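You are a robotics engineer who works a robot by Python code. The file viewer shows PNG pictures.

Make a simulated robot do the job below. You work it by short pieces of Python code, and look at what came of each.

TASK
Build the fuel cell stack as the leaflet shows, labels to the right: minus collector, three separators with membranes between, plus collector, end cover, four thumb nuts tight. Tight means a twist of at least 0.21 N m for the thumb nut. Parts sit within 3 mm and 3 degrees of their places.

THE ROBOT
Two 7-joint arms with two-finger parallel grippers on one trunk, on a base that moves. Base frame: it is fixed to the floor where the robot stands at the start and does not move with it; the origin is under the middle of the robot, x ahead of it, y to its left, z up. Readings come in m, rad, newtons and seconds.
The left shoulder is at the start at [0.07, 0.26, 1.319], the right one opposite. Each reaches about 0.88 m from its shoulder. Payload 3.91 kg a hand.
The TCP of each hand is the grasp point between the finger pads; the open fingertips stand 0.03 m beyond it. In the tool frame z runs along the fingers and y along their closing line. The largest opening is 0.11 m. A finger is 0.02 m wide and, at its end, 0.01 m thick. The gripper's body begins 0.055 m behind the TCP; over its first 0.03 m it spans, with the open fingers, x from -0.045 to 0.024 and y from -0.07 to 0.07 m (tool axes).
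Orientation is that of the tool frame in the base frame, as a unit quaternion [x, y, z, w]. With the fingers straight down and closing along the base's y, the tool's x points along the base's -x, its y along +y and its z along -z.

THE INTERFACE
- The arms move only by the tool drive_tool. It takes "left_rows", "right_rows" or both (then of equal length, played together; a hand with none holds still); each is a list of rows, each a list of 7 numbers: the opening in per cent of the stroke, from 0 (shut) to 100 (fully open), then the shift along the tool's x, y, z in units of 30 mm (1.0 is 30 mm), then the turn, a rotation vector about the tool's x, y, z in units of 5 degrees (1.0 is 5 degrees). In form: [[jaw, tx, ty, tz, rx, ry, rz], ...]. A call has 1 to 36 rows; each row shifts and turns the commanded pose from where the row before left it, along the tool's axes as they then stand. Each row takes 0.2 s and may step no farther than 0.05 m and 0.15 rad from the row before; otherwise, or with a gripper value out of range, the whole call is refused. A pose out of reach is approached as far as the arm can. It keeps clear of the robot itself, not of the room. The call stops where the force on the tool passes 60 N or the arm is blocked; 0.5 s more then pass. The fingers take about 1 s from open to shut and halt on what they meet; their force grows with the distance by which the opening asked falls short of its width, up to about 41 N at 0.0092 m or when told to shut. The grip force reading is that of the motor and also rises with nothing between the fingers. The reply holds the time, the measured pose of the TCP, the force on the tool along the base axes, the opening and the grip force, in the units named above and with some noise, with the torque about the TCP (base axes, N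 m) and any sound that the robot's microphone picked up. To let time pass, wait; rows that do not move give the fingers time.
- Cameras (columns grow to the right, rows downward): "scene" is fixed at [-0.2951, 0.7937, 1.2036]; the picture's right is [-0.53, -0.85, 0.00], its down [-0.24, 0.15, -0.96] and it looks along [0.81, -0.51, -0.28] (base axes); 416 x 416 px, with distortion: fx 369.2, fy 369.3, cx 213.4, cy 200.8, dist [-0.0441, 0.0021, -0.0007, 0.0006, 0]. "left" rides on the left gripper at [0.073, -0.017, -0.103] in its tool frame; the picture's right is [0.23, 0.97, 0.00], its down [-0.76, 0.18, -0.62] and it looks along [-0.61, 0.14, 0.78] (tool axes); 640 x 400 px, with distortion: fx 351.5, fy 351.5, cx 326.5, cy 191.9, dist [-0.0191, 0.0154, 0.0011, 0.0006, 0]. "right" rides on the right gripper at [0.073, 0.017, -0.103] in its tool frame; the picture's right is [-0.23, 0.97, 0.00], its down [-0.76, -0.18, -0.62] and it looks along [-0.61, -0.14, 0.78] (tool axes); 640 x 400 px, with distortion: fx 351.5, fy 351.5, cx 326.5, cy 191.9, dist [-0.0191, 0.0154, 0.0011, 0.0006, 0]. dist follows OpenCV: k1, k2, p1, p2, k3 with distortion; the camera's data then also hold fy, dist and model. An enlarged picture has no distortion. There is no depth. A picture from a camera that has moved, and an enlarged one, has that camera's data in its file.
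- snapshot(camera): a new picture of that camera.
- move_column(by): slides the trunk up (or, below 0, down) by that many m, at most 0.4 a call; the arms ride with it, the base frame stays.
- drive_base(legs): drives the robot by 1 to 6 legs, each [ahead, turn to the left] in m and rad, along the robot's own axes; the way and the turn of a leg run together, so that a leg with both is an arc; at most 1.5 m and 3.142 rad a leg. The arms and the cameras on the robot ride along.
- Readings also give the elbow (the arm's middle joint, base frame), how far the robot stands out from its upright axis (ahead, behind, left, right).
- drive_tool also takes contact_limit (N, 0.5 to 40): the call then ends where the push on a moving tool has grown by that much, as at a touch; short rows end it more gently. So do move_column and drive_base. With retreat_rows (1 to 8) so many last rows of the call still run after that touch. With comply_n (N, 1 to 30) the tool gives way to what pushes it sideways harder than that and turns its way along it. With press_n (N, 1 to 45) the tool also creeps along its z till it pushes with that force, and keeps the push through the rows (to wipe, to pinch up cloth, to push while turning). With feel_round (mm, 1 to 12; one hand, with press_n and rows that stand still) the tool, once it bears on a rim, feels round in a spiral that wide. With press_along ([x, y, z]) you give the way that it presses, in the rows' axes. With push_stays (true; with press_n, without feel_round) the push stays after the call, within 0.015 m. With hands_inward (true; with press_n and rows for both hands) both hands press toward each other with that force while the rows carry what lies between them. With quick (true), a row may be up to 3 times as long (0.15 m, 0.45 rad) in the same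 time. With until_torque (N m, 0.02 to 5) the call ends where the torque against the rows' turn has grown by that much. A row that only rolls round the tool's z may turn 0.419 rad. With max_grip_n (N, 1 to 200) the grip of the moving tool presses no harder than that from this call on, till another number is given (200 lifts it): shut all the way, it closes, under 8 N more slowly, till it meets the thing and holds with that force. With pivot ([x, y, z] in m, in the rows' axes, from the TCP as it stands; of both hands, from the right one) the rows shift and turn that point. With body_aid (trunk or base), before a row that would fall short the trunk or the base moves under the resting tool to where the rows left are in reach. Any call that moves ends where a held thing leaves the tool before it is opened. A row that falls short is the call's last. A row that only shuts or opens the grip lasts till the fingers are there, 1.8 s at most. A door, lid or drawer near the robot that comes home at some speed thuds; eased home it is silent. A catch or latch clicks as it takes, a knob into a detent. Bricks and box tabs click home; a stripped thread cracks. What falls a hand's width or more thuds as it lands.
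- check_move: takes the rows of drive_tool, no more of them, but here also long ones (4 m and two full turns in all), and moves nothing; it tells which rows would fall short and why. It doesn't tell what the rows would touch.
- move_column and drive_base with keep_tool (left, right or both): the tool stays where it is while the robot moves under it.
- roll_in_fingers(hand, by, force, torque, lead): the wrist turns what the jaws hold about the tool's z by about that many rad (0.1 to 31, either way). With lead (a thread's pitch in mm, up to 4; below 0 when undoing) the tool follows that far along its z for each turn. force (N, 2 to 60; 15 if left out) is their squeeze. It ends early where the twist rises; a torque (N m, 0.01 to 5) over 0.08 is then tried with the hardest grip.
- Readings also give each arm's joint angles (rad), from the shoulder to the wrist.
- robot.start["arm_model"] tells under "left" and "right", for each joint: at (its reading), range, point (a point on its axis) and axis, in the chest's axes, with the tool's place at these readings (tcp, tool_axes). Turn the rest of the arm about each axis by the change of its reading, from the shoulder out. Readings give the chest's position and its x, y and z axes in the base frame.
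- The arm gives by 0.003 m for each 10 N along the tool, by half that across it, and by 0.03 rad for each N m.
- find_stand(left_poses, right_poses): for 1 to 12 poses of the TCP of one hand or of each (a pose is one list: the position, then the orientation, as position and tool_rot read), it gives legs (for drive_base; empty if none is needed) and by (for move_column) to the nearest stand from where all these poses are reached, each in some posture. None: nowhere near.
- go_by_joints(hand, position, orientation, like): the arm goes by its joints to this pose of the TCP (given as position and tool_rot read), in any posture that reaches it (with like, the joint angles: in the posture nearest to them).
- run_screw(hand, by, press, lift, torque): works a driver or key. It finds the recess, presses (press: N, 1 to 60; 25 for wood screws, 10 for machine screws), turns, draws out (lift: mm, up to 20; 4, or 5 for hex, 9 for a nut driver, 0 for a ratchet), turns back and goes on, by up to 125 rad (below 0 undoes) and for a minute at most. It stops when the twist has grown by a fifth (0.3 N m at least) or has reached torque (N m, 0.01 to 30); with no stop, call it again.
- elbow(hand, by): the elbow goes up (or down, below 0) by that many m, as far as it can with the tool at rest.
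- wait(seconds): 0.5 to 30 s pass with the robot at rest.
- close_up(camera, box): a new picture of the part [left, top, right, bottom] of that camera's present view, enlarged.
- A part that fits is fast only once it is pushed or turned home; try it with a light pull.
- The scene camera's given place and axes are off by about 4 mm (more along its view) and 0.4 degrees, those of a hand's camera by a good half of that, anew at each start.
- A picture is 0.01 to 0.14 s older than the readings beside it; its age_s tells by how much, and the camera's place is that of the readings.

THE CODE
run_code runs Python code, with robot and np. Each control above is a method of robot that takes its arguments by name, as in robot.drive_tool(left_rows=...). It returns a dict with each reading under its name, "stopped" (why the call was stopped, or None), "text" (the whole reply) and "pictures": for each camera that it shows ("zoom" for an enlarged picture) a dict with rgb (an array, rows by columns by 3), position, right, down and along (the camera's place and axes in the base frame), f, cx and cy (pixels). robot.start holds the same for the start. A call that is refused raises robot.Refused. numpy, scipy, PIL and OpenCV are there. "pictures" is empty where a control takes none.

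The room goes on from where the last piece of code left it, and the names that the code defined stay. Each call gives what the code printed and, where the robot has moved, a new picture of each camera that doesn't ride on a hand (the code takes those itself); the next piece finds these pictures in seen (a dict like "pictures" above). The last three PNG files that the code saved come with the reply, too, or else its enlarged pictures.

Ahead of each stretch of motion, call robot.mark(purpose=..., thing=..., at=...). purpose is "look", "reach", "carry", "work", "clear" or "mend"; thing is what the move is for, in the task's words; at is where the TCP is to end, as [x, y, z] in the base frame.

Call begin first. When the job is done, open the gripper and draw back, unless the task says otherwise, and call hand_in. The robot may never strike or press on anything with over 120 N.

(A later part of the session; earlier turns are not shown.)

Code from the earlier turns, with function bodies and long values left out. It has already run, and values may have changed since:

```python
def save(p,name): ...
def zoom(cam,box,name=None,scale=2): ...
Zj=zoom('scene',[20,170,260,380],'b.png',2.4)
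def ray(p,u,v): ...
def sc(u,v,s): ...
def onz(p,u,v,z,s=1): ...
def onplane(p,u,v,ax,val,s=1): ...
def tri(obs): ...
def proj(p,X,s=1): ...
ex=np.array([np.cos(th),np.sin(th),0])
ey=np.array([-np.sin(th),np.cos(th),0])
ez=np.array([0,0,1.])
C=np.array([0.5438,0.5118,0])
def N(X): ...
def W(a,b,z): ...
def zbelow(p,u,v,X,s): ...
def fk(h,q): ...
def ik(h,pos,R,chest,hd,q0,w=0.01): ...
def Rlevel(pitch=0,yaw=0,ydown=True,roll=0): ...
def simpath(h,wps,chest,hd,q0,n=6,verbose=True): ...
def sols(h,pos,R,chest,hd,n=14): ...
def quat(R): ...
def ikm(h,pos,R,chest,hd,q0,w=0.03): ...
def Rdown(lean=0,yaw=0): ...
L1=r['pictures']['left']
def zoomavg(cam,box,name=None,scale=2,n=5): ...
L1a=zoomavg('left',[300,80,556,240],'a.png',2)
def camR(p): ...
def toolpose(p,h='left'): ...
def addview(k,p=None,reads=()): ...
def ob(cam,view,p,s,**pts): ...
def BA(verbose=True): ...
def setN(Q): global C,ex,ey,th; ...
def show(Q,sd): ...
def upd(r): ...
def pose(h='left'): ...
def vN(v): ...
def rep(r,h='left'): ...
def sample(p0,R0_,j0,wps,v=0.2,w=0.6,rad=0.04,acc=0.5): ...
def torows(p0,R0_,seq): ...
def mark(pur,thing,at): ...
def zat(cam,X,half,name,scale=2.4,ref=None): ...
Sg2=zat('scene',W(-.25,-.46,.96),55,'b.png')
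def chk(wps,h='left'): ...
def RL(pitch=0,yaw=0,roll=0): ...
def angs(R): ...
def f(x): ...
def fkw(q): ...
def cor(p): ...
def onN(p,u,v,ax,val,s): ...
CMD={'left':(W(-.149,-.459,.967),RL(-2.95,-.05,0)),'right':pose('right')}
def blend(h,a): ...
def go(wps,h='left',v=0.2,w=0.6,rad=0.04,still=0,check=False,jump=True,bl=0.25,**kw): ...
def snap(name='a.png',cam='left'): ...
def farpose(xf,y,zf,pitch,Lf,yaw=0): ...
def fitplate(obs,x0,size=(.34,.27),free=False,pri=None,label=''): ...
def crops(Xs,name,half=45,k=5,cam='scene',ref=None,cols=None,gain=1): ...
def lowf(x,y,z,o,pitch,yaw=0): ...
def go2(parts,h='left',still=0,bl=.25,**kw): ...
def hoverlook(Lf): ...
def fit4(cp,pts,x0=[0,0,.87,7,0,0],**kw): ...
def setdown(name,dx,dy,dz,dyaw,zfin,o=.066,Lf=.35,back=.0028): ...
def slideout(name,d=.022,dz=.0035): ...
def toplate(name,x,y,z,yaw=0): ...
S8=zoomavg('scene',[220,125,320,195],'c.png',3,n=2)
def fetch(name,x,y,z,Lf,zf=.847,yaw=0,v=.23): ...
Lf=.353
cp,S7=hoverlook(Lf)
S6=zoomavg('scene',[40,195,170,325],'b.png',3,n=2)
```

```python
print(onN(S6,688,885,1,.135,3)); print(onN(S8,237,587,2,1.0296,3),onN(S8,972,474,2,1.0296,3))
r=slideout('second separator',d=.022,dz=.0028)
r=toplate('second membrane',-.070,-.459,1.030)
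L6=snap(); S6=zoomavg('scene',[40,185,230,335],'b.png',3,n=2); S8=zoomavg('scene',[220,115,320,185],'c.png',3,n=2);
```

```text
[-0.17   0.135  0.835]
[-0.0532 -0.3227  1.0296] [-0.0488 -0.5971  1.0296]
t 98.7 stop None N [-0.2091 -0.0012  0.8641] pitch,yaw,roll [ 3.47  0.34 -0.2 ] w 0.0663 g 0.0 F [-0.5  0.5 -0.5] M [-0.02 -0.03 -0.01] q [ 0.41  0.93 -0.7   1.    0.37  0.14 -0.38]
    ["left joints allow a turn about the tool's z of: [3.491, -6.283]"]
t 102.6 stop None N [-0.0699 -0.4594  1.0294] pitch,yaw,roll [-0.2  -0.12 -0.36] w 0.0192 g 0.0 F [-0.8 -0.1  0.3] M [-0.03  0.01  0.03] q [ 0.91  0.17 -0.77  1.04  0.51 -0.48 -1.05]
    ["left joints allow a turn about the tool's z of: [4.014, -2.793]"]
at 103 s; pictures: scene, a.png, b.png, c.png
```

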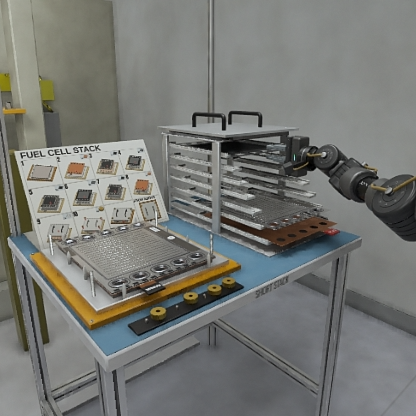

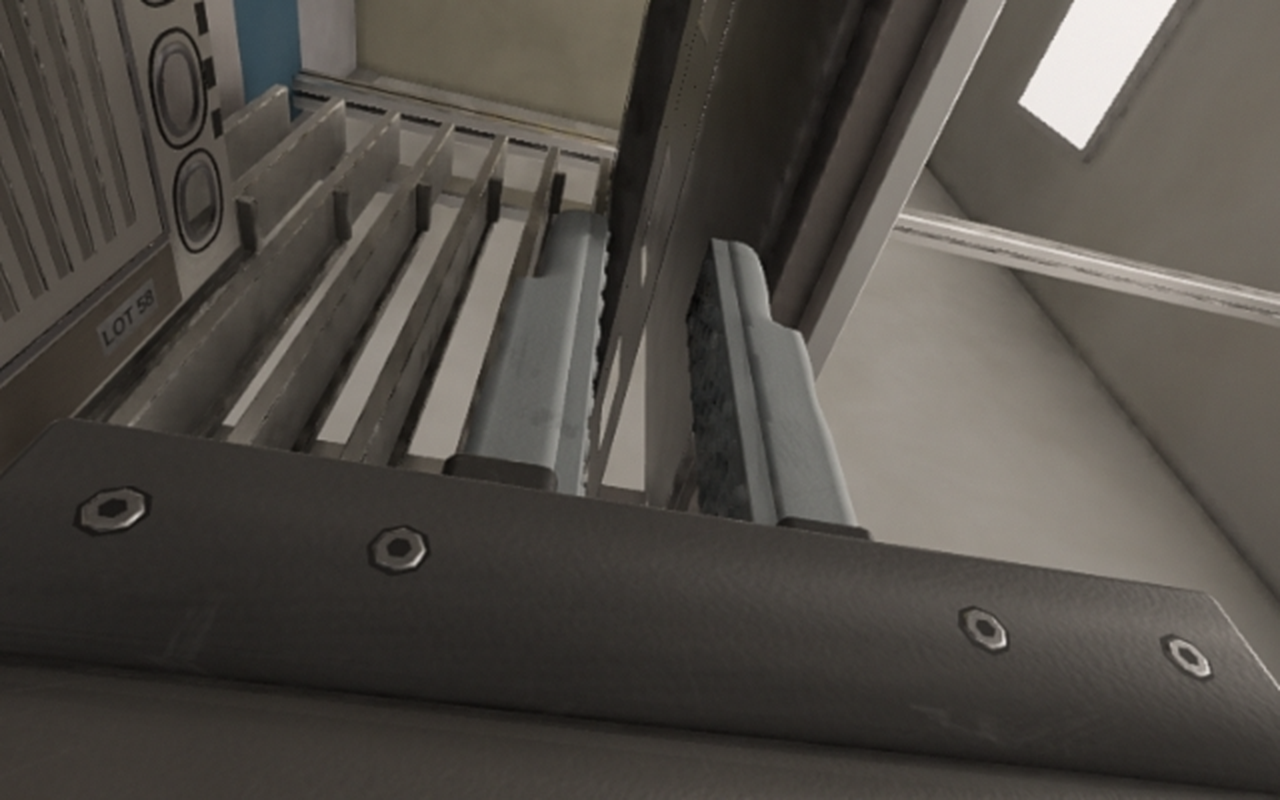

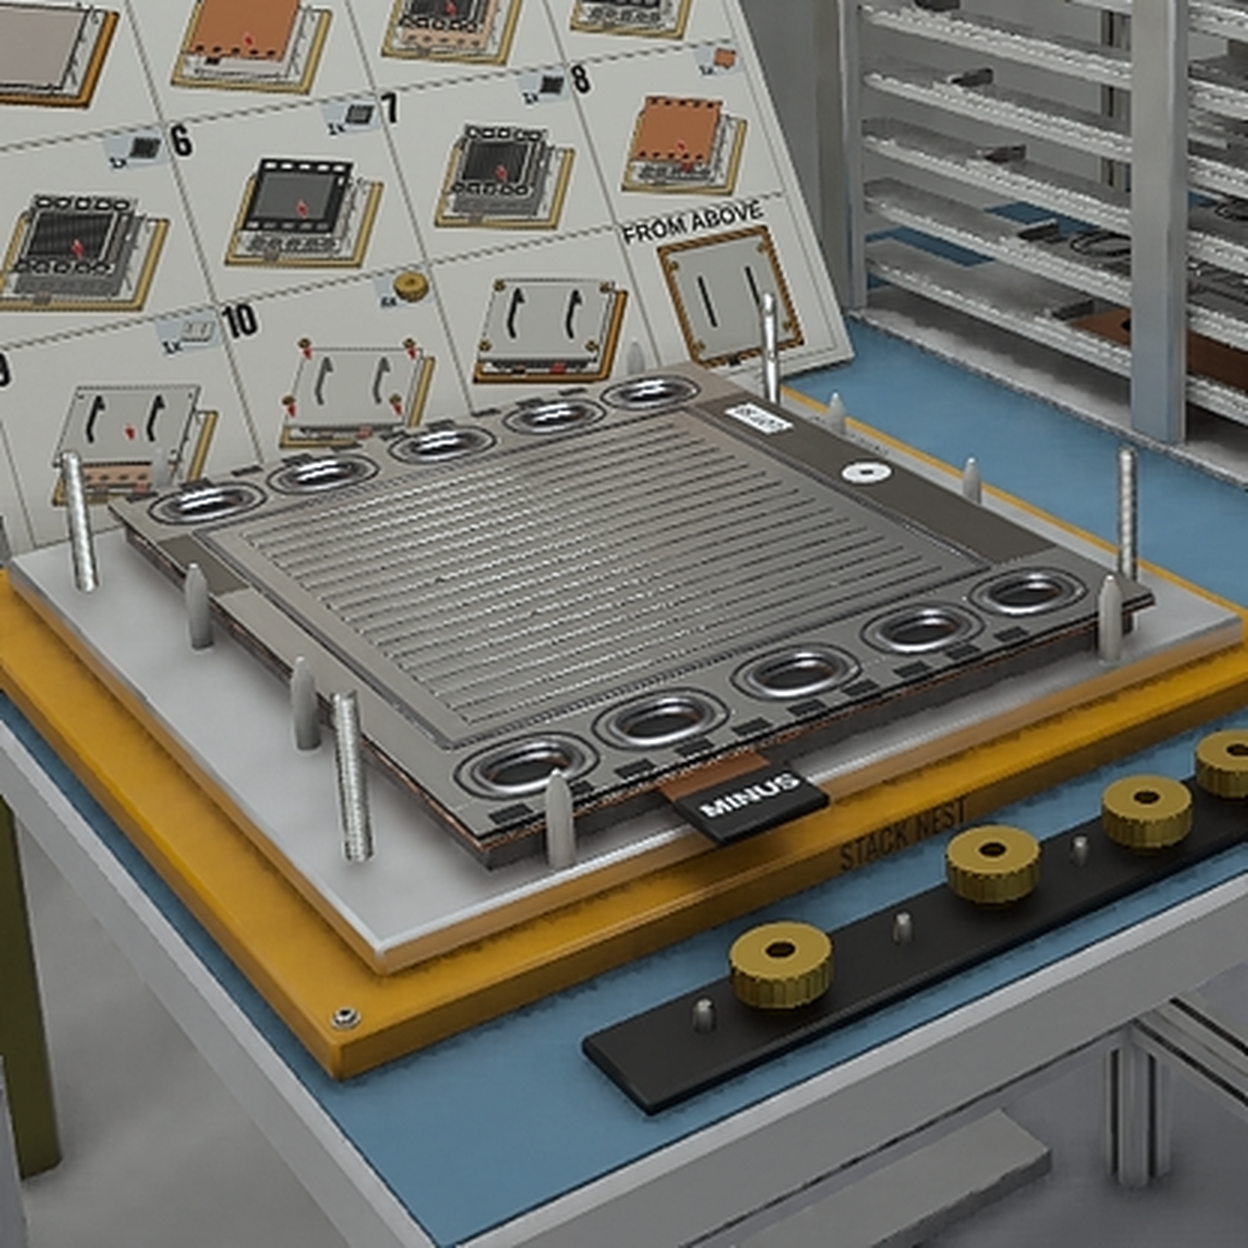

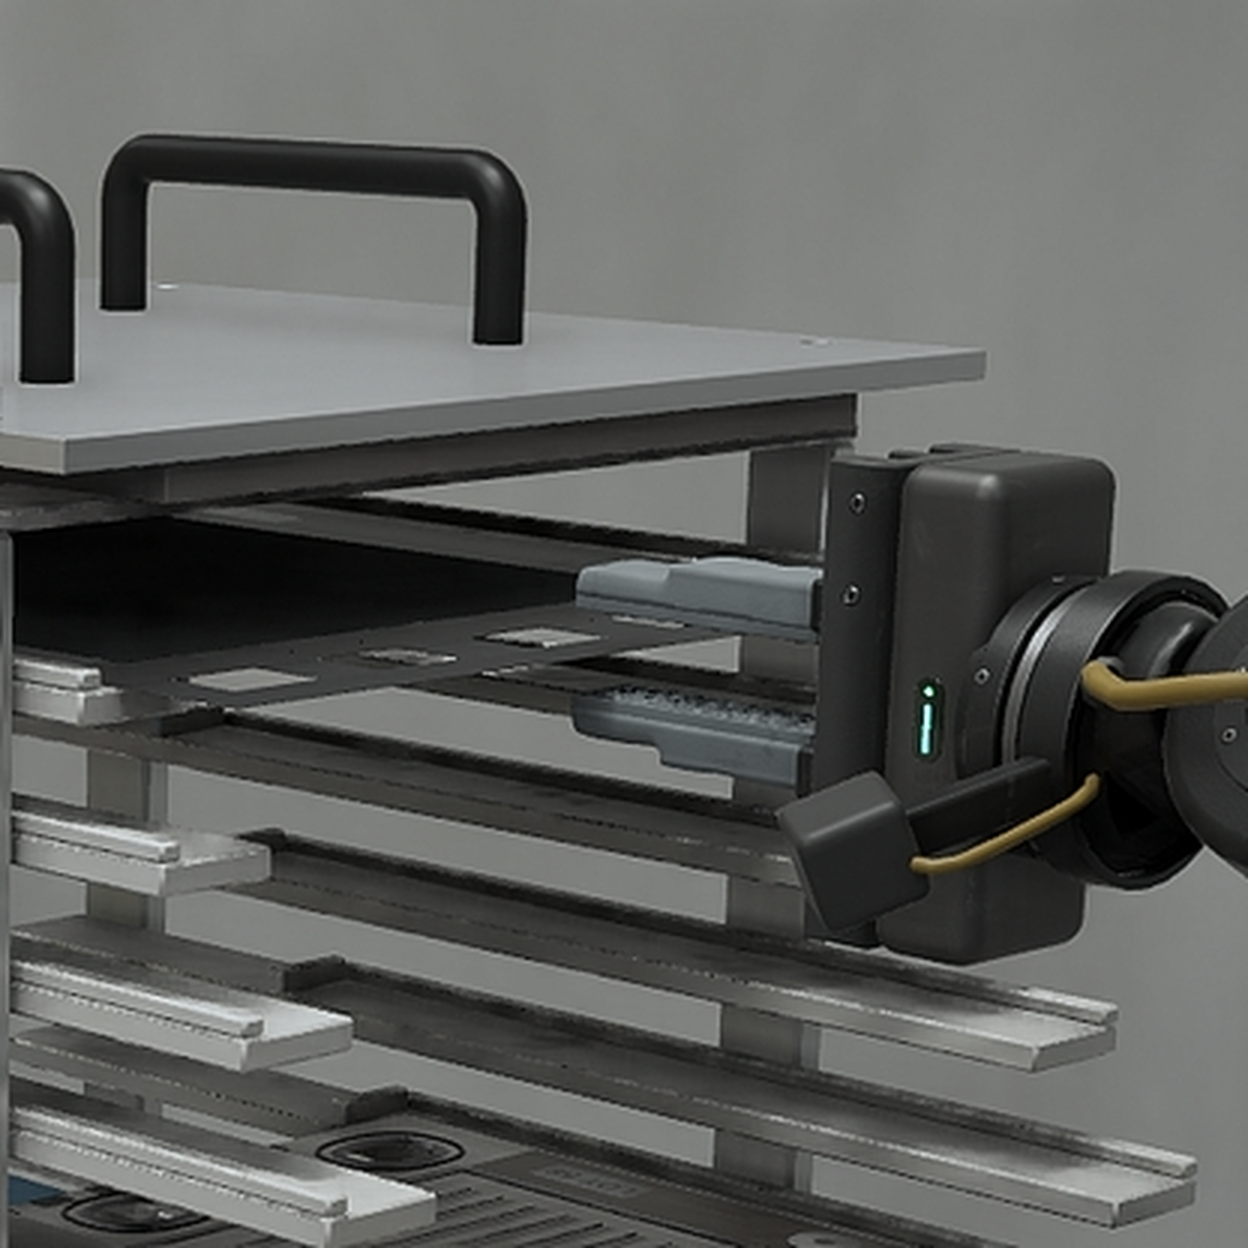

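```python
def fetch(name,x,y,z,Lf,zf=.847,yaw=0,v=.23,pull=.33):
    r=go([(W(x,y,z),RL(0,yaw),0)],v=.1,still=1); assert r['left_grasp_force']>25 and not r['stopped']
    hp,hR=farpose(.167,0,zf,7,Lf); mark('carry',name,hp); xo=x-pull
    return go([(W(x-.015,y,z+.009),RL(-.2),0,.01),(W(xo,y,z+.011),RL(-.2),0,.06),(W(max(xo+.03,-.46) if xo<-.45 else xo+.01,-.10,max(.92,z-.03)),RL(2),0,.12),(W(-.28,0,.925),RL(6),0,.08),(hp,hR,0)],v=v,still=1)
Lf=.358
r=fetch('second membrane',-.070,-.459,1.030,Lf,.848,pull=.365)
cp,S7=hoverlook(Lf)
```

```text
t 103.2 stop None N [-0.0725 -0.458   1.0293] pitch,yaw,roll [-0.22 -0.12 -0.13] w 0.0 g 35.4 F [0.3 0.5 1.8] M [ 0.07 -0.    0.01] q [ 0.91  0.18 -0.77  1.04  0.5  -0.48 -1.05]
    ["left joints allow a turn about the tool's z of: [4.014, -2.793]"]
t 109.0 stop None N [-0.188  -0.0001  0.8919] pitch,yaw,roll [ 6.77 -0.1   0.15] w 0.0 g 35.8 F [ 0.1 -0.4 -1.2] M [-0.01  0.04  0.  ] q [ 0.38  0.83 -0.21  1.05 -0.07  0.09 -0.73]
    ["left joints allow a turn about the tool's z of: [3.491, -6.283]"]
[array([0.1678, 0.1342, 0.85  ]), array([ 0.1673, -0.1358,  0.8494]), array([-0.1698,  0.1348,  0.8901]), array([-0.1704, -0.1352,  0.8894])]
at 109 s; pictures: scene, a.png, b.png
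```

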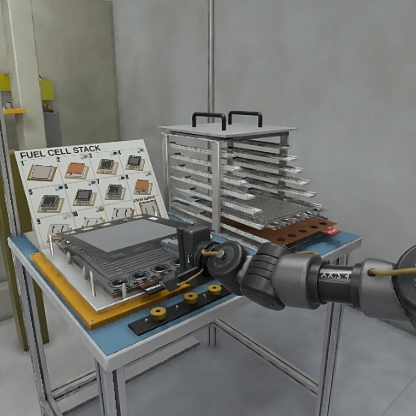

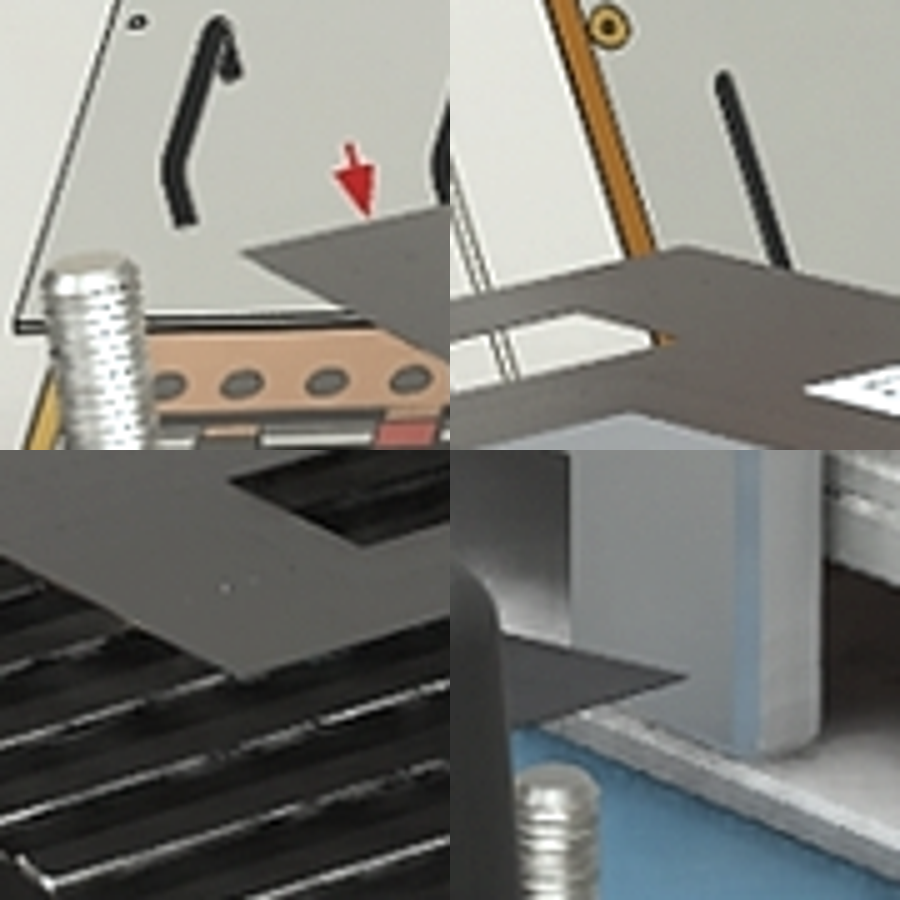

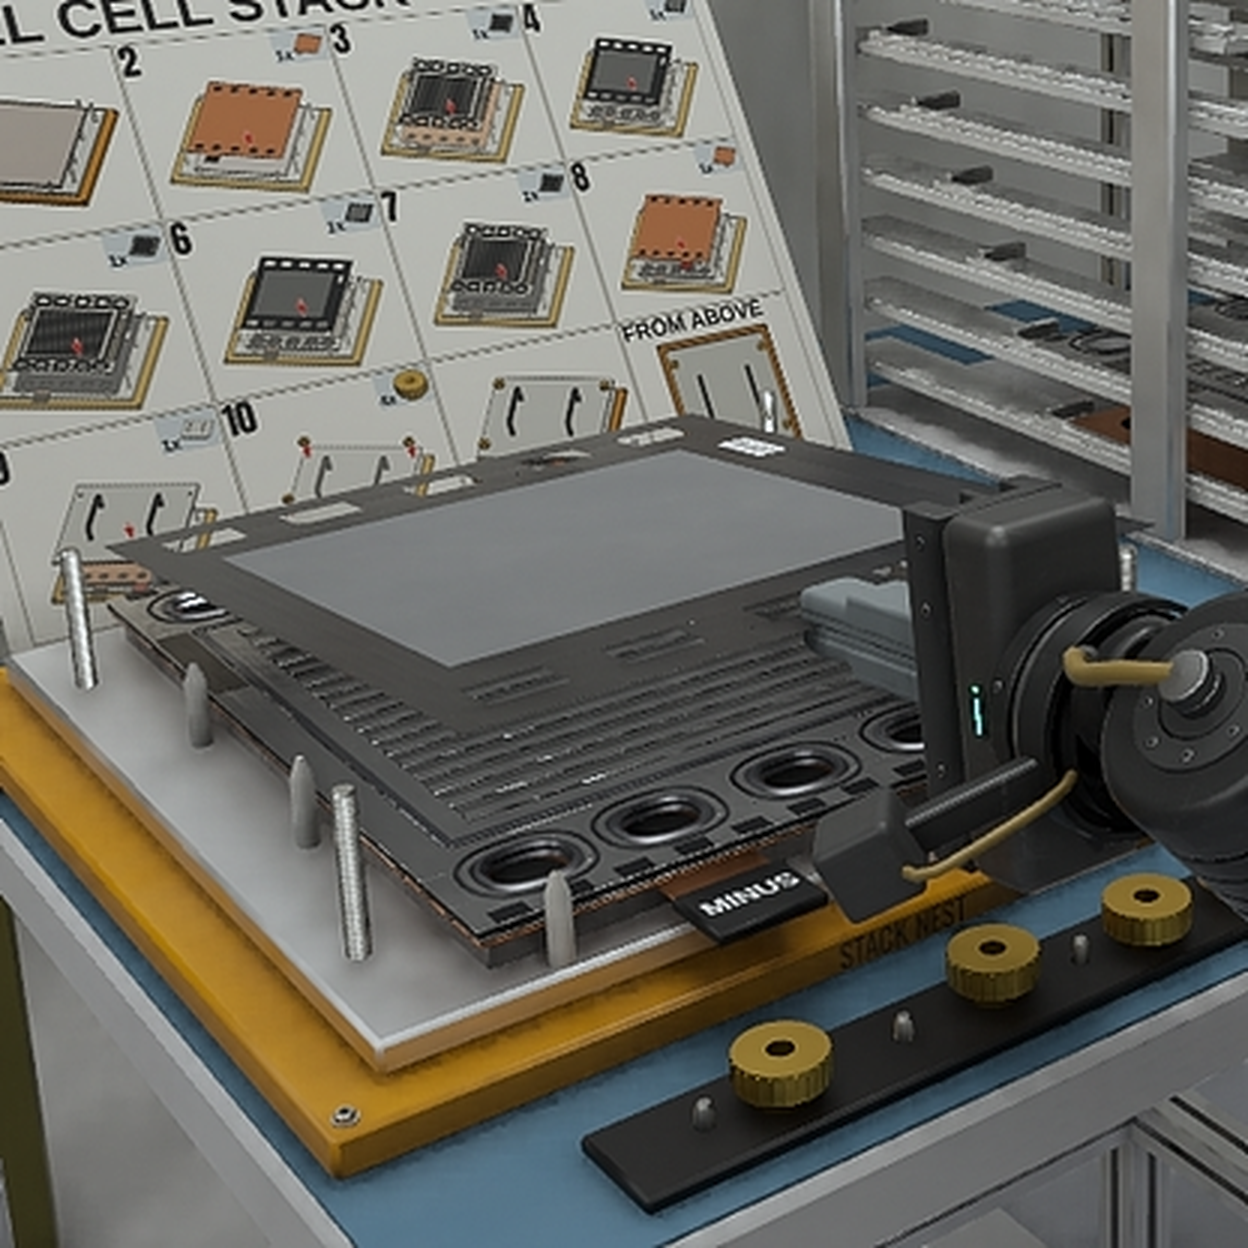

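```python
x=fit4(cp,[(240,252),(685,244),(241,682),(691,677)])
print(N(CMD['left'][0]),angs(CMD['left'][1]))
```

```text
centre,pitch,yaw,roll [-0.0027 -0.0008  0.8688  7.1054 -0.093   0.07  ] res [-2.6 -0.4  3.6  0.5  1.4  0.4 -2.2 -0.5]
    {'FL': array([0.1663, 0.1339, 0.848 ]), 'FR': array([ 0.1658, -0.1361,  0.8476]), 'NL': array([-0.1711,  0.1344,  0.89  ]), 'NR': array([-0.1716, -0.1356,  0.8897])}
[-0.1882 -0.      0.8917] [ 6.94 -0.03  0.04]
at 109 s; pictures: none, as the robot has not moved
```

```python
r=setdown('second membrane',.0036,.0008,-.0255,.1,.8366,Lf=Lf,back=.0020)
L6=snap(); S6=zoomavg('scene',[40,195,170,325],'b.png',3,n=2)
```

```text
rows 16
t 112.9 stop None N [-0.1851 -0.0009  0.8703] pitch,yaw,roll [ 3.75  0.16 -0.24] w 0.0662 g 0.1 F [-1.  -0.6  0.3] M [ 0.01 -0.    0.01] q [ 0.41  0.78 -0.23  0.92 -0.01  0.22 -0.78]
    ['left_mean force: [-0.81, -0.08, 0.81]', 'right_mean force: [0.06, 0.38, -0.06]', "left joints allow a turn about the tool's z of: [3.665, -6.283]"]
at 113 s; pictures: scene, a.png, b.png
```

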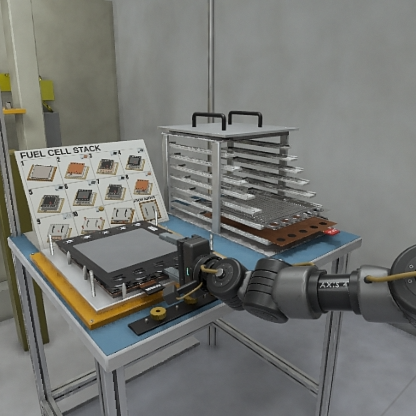

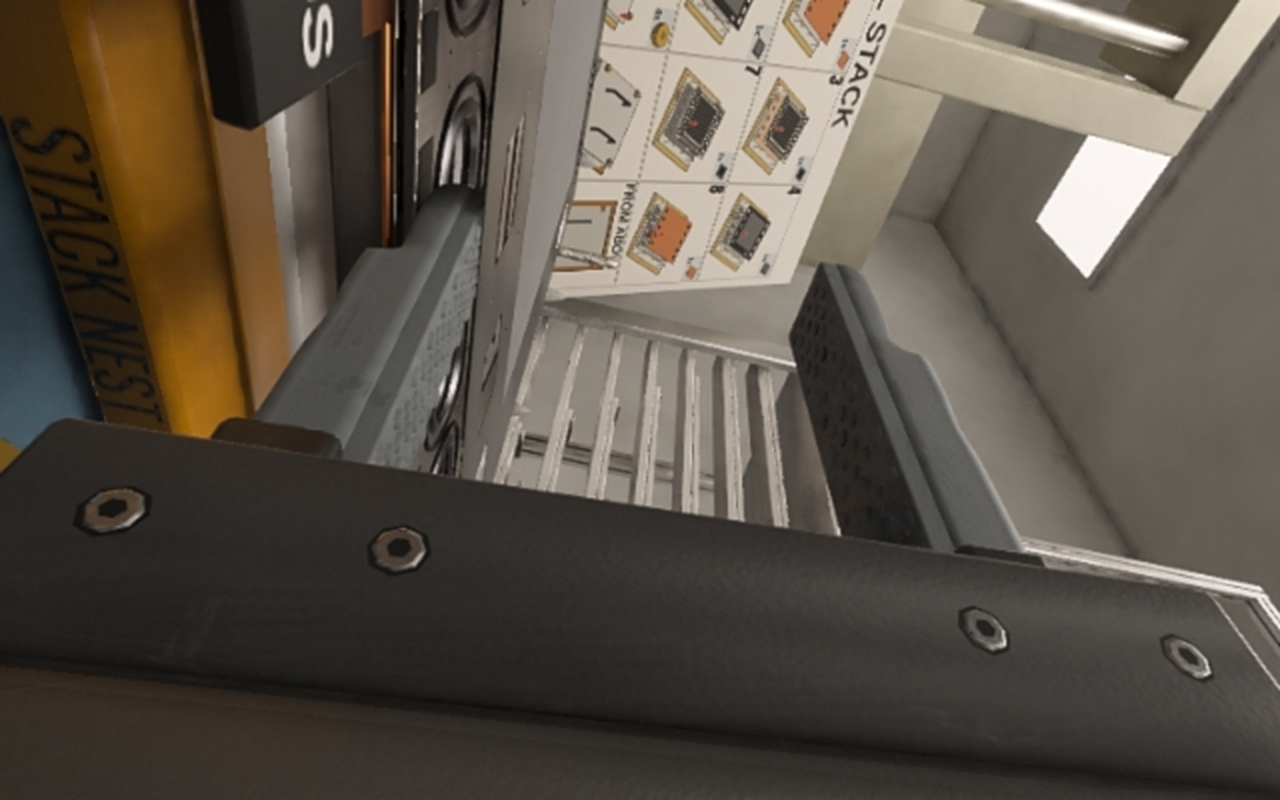

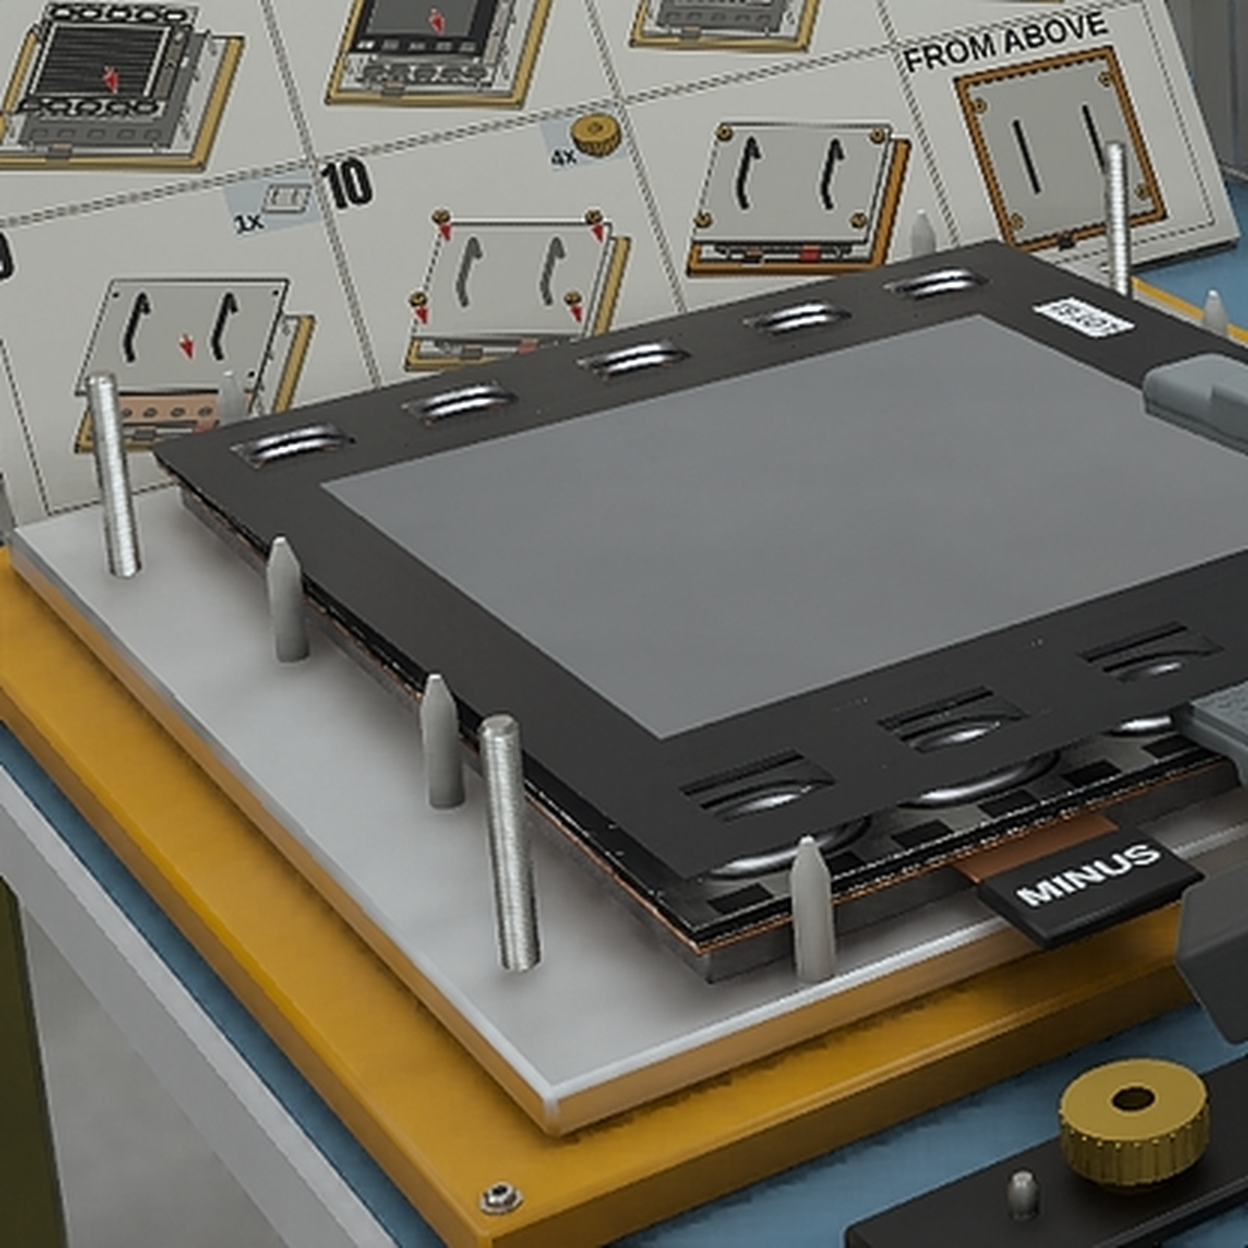

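```python
r=slideout('second membrane',d=.015,dz=.002)
L6=snap(); S6=zoomavg('scene',[40,195,170,325],'b.png',3,n=2)
```

```text
t 114.5 stop None N [-0.2068  0.0002  0.8681] pitch,yaw,roll [ 3.75  0.16 -0.24] w 0.0666 g 0.0 F [0.6 0.6 0.4] M [0.   0.03 0.02] q [ 0.3   0.8  -0.19  1.03  0.02  0.18 -0.75]
    ["left joints allow a turn about the tool's z of: [3.491, -6.283]"]
at 115 s; pictures: scene, a.png, b.png
```

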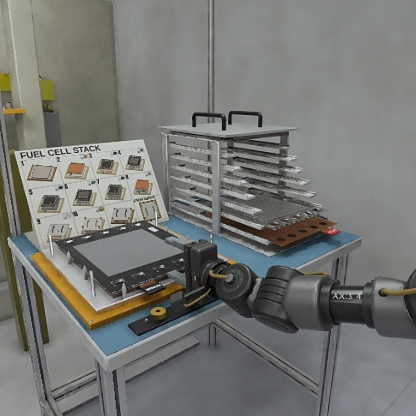

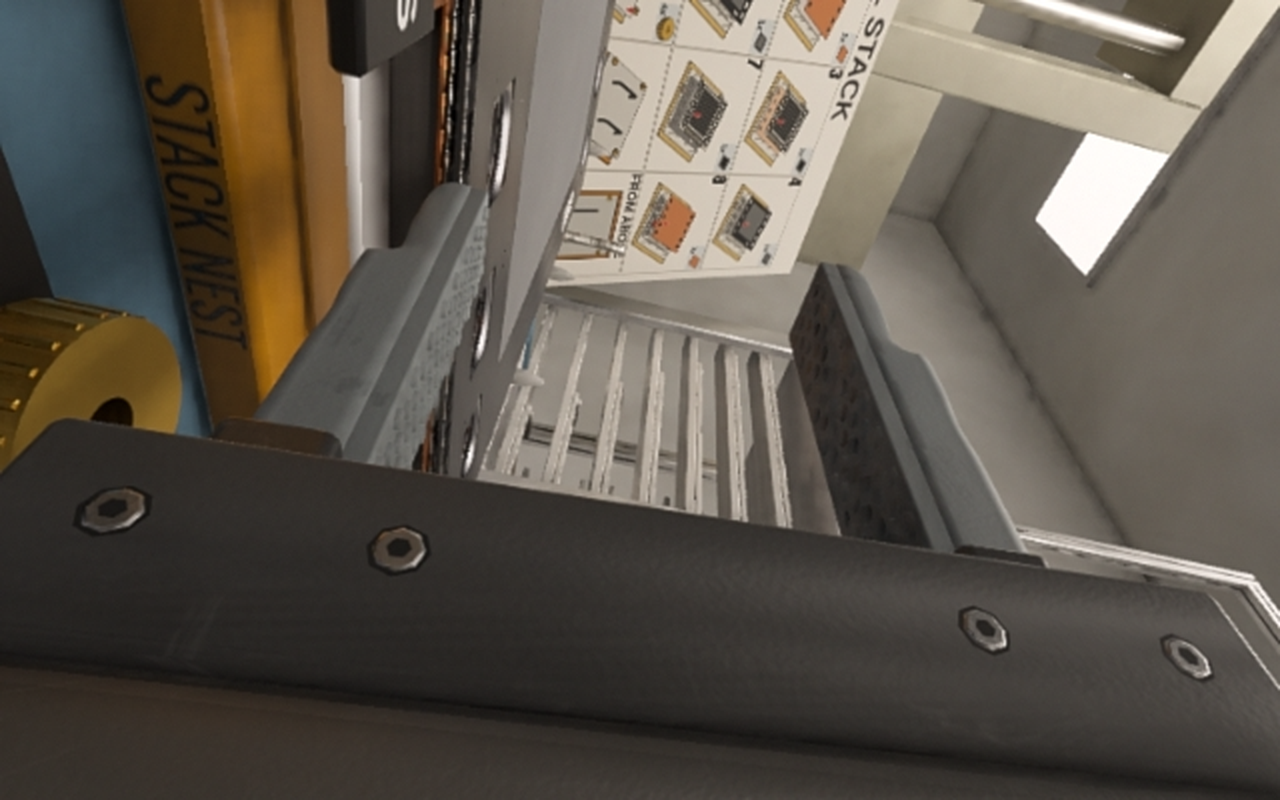

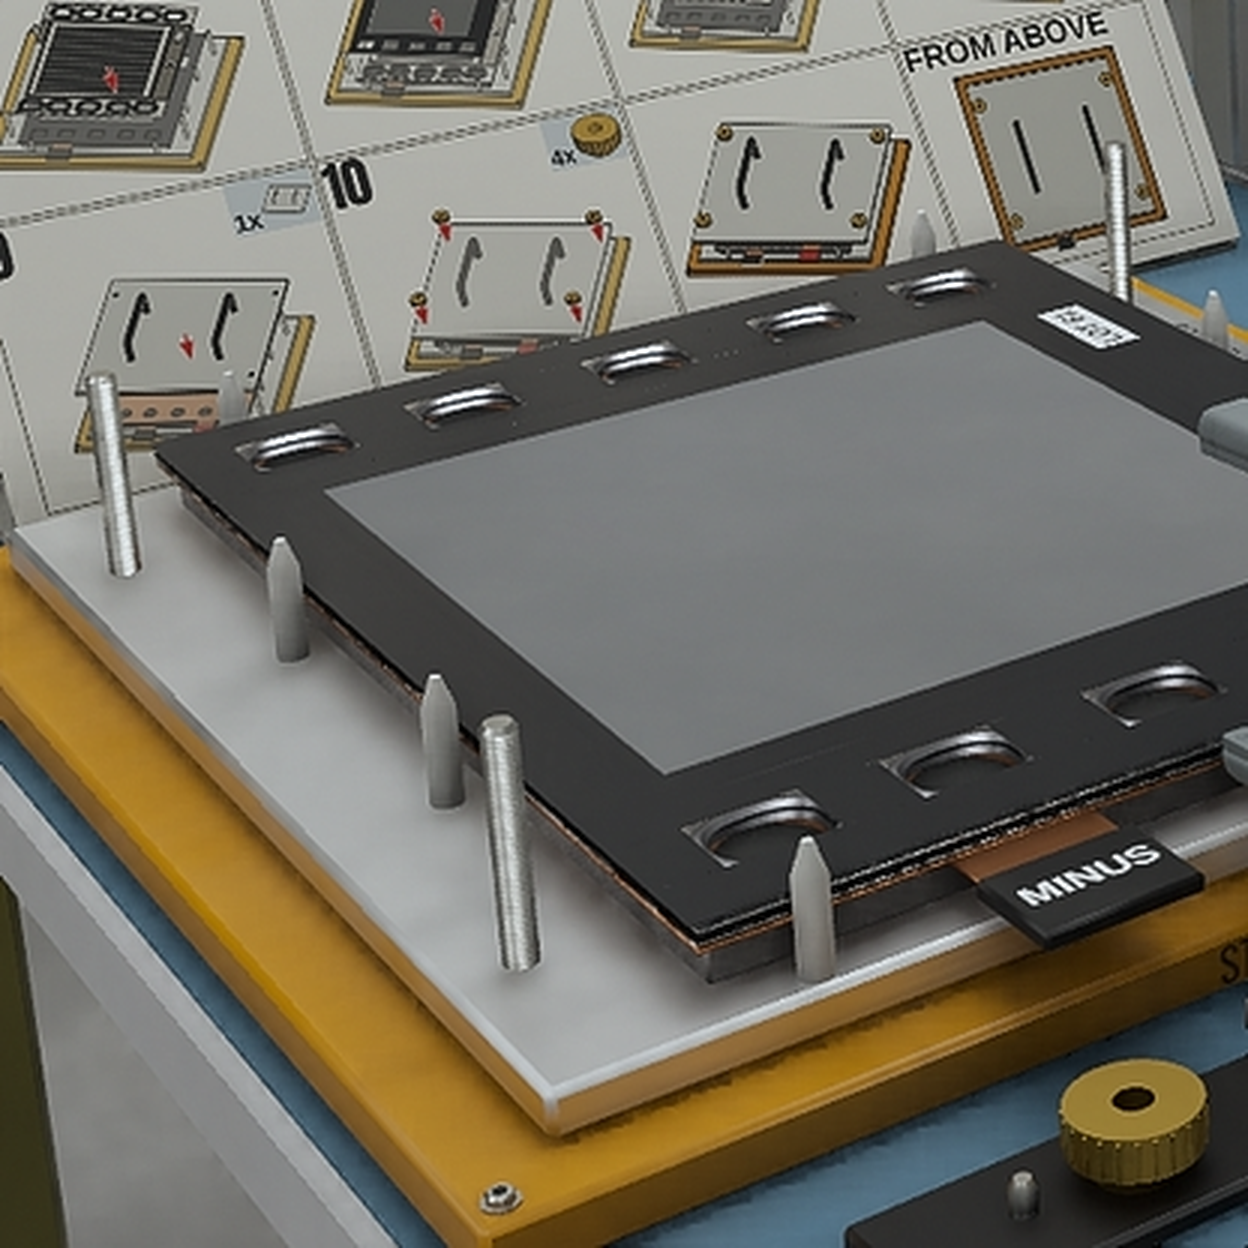

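```python
A=tri([(cor(L1),1113,206,2),(cor(Zj),367,830,2.4)]); B=tri([(cor(L1),74,115,2),(cor(Sg2),832,957,2.4)]); print(N(A[0]),A[1],N(B[0]),B[1])
print(onN(L1a,640,53,2,A[0][2]-.001,2),onN(L1a,640,35,2,A[0][2]-.001,2))
assert max(A[0][2],B[0][2])<.79
r=toplate('third separator',-.208,-.4605,.8513)
L6=snap(); S8=zoomavg('scene',[270,170,380,270],'c.png',3,n=2);
```

```text
[-0.279   0.2007  0.7767] [0. 0.] [-0.2828 -0.6292  0.7797] [0.0005 0.0005]
[-0.2806 -0.018   0.7757] [-0.2866 -0.0197  0.7757]
t 118.2 stop None N [-0.207  -0.462   0.8506] pitch,yaw,roll [0.11 0.34 0.01] w 0.0192 g 0.1 F [0.2 0.6 0. ] M [-0.01  0.01 -0.02] q [ 0.38  0.01 -0.45  1.26  0.56 -0.12 -1.44]
    ["left joints allow a turn about the tool's z of: [3.142, -1.047]"]
at 118 s; pictures: scene, a.png, c.png
```

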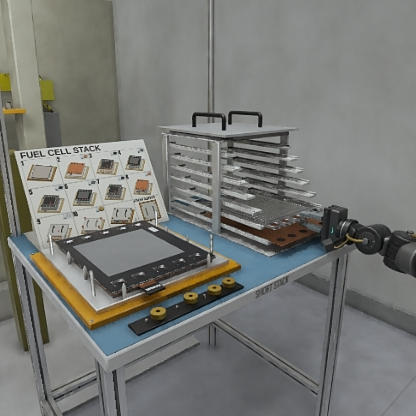

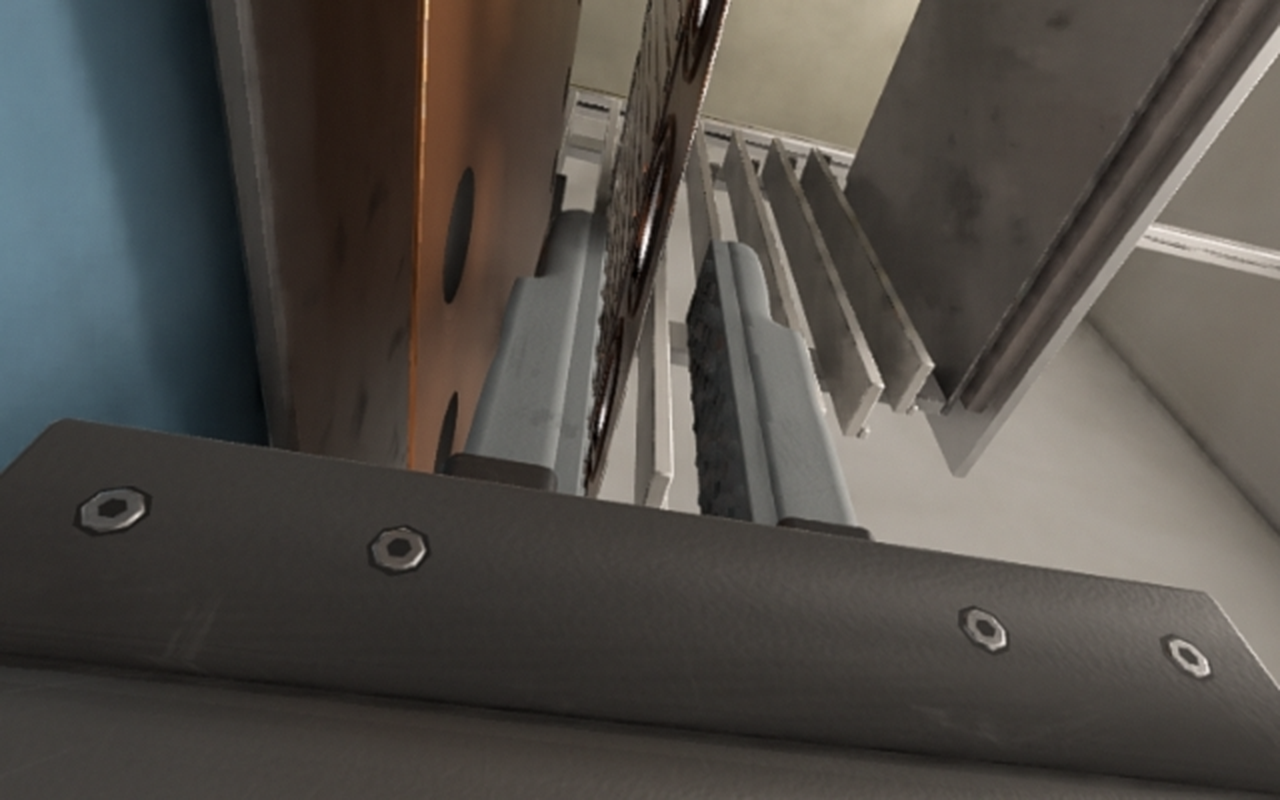

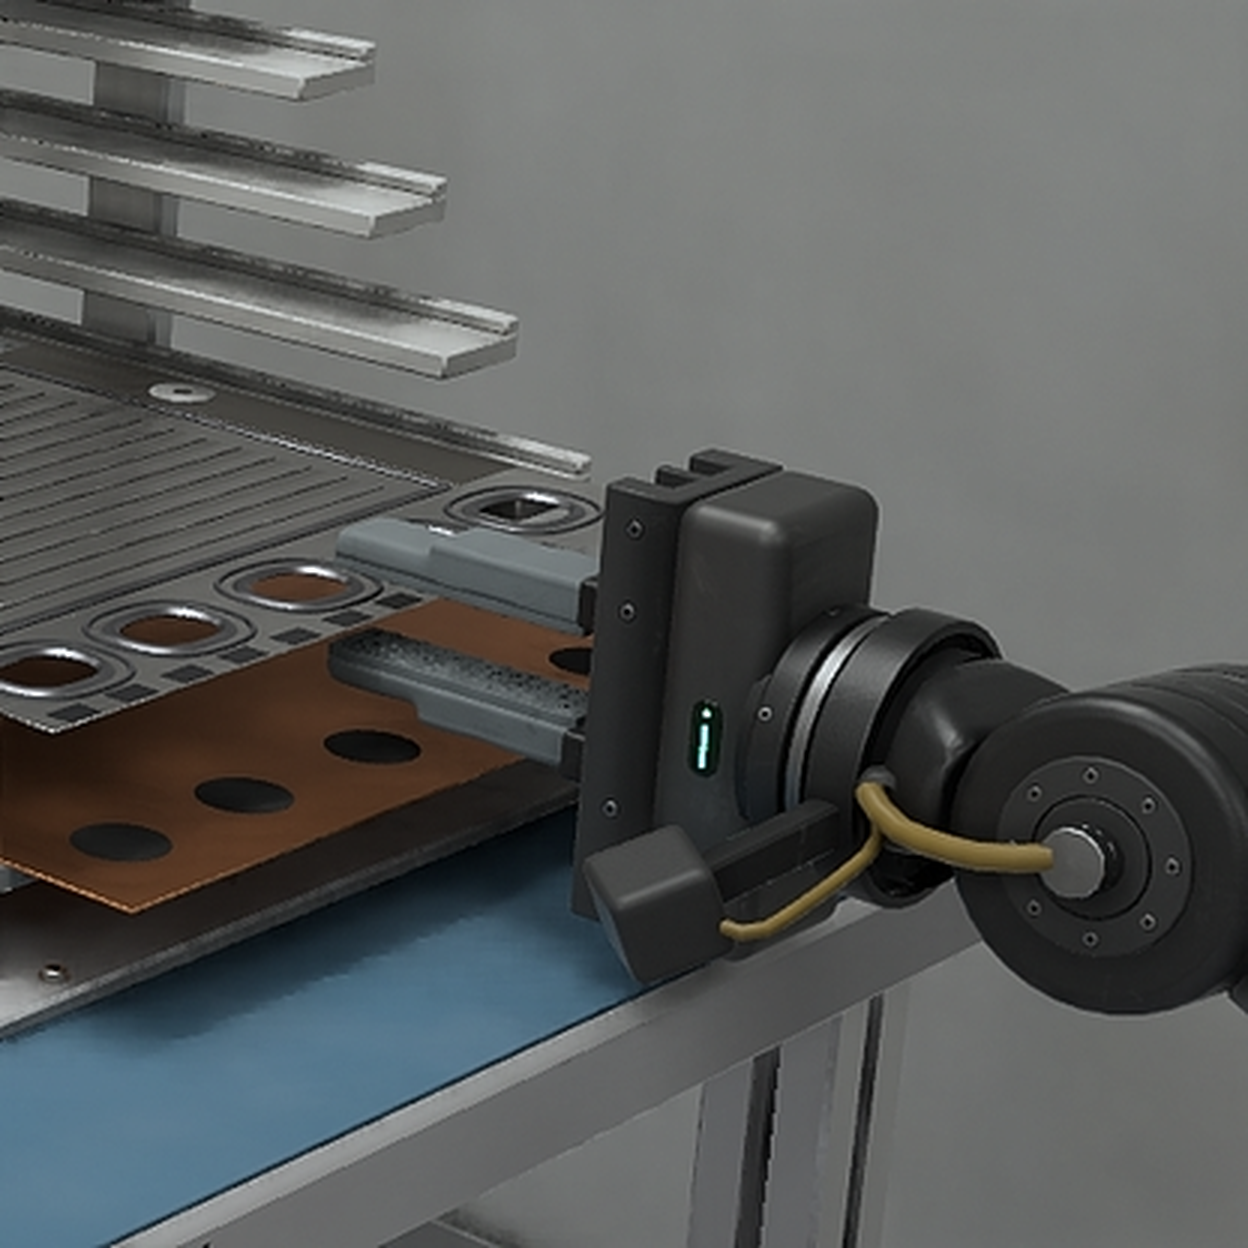

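```python
BOX=[]
for i in range(7):
    z=1.0296-.036*i; xe=-.007-.028*i
    BOX+=[((xe,-.347,z-.008),(.3,-.314,z)),((xe,-.606,z-.008),(.3,-.573,z)),((xe,-.320,z),(.3,-.314,z+.004)),((xe,-.606,z),(.3,-.600,z+.004))]
BOX+=[((-.008,-.314,.78),(.03,-.296,1.07)),((-.008,-.624,.78),(.03,-.606,1.07)),((-.015,-.645,1.063),(.35,-.303,1.09))]
for a in(-1,1):
    for b in(-1,1): BOX.append(((a*.13-.004,b*.156-.004,.8),(a*.13+.004,b*.156+.004,.863)))
def clearance(seq,Lf,yo=0):
    g=np.array([[b+yo,0,Lf-a] for a in np.linspace(0,.34,69) for b in np.linspace(-.135,.135,55)]); out=[]
    for k in range(len(seq)):
        best=9
        for s in (0,.33,.66):
            p,R,_=seq[k]; p=p+(seq[min(k+1,len(seq)-1)][0]-p)*s; X=(p+g@R.T-C)@np.c_[ex,ey,ez]
            best=min(best,min(np.linalg.norm(np.maximum(0,np.maximum(np.array(lo)-X,X-np.array(hi))),axis=1).min() for lo,hi in BOX))
        out.append(best)
    return np.round(np.array(out)*1000)
Lf=.356; x,y,z=-.208,-.4605,.8513
hp,hR=farpose(.167,0,.85,7,Lf)
wp=[(W(x-.015,y,z+.009),RL(-.5),0,.01),(W(-.535,y,z+.012),RL(-.5),0,.05),(W(-.50,-.10,.92),RL(2),0,.10),(W(-.28,0,.925),RL(6),0,.08),(hp,hR,0)]
cl=clearance(sample(W(x,y,z),RL(),0,wp,v=.23),Lf); print(cl)
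assert cl[3:].min()>=5
go(wp,v=.23,check=True)
r=go([(W(x,y,z),RL(),0)],v=.1,still=1)
mark('carry','third separator',hp)
r=go(wp,v=.23,still=1)
cp,S7=hoverlook(Lf)
```

```text
[ 5.  9. 10. 10. 11. 12. 12. 13. 32. 33. 33. 35. 37. 33. 33. 39. 41. 41.
 41. 42. 42. 19. 17. 17. 17.]
25 every row is in reach
t 118.9 stop None N [-0.2085 -0.4602  0.8519] pitch,yaw,roll [ 0.34 -0.24  0.02] w 0.0018 g 41.7 F [0.8 0.4 0.8] M [ 0.    0.   -0.01] q [ 0.37  0.02 -0.45  1.27  0.55 -0.13 -1.44]
    ["left joints allow a turn about the tool's z of: [3.142, -1.047]"]
t 124.6 stop None N [-0.1879  0.0006  0.8924] pitch,yaw,roll [ 7.37  0.   -0.15] w 0.0018 g 40.6 F [-0.4 -0.5 -1.7] M [-0.05  0.28  0.01] q [ 0.42  0.91 -0.43  1.05  0.06  0.08 -0.57]
    ["left joints allow a turn about the tool's z of: [3.491, -6.283]"]
[array([0.1651, 0.1356, 0.8464]), array([ 0.1652, -0.1344,  0.8471]), array([-0.172 ,  0.1356,  0.89  ]), array([-0.1719, -0.1344,  0.8907])]
at 125 s; pictures: scene, a.png, b.png
```

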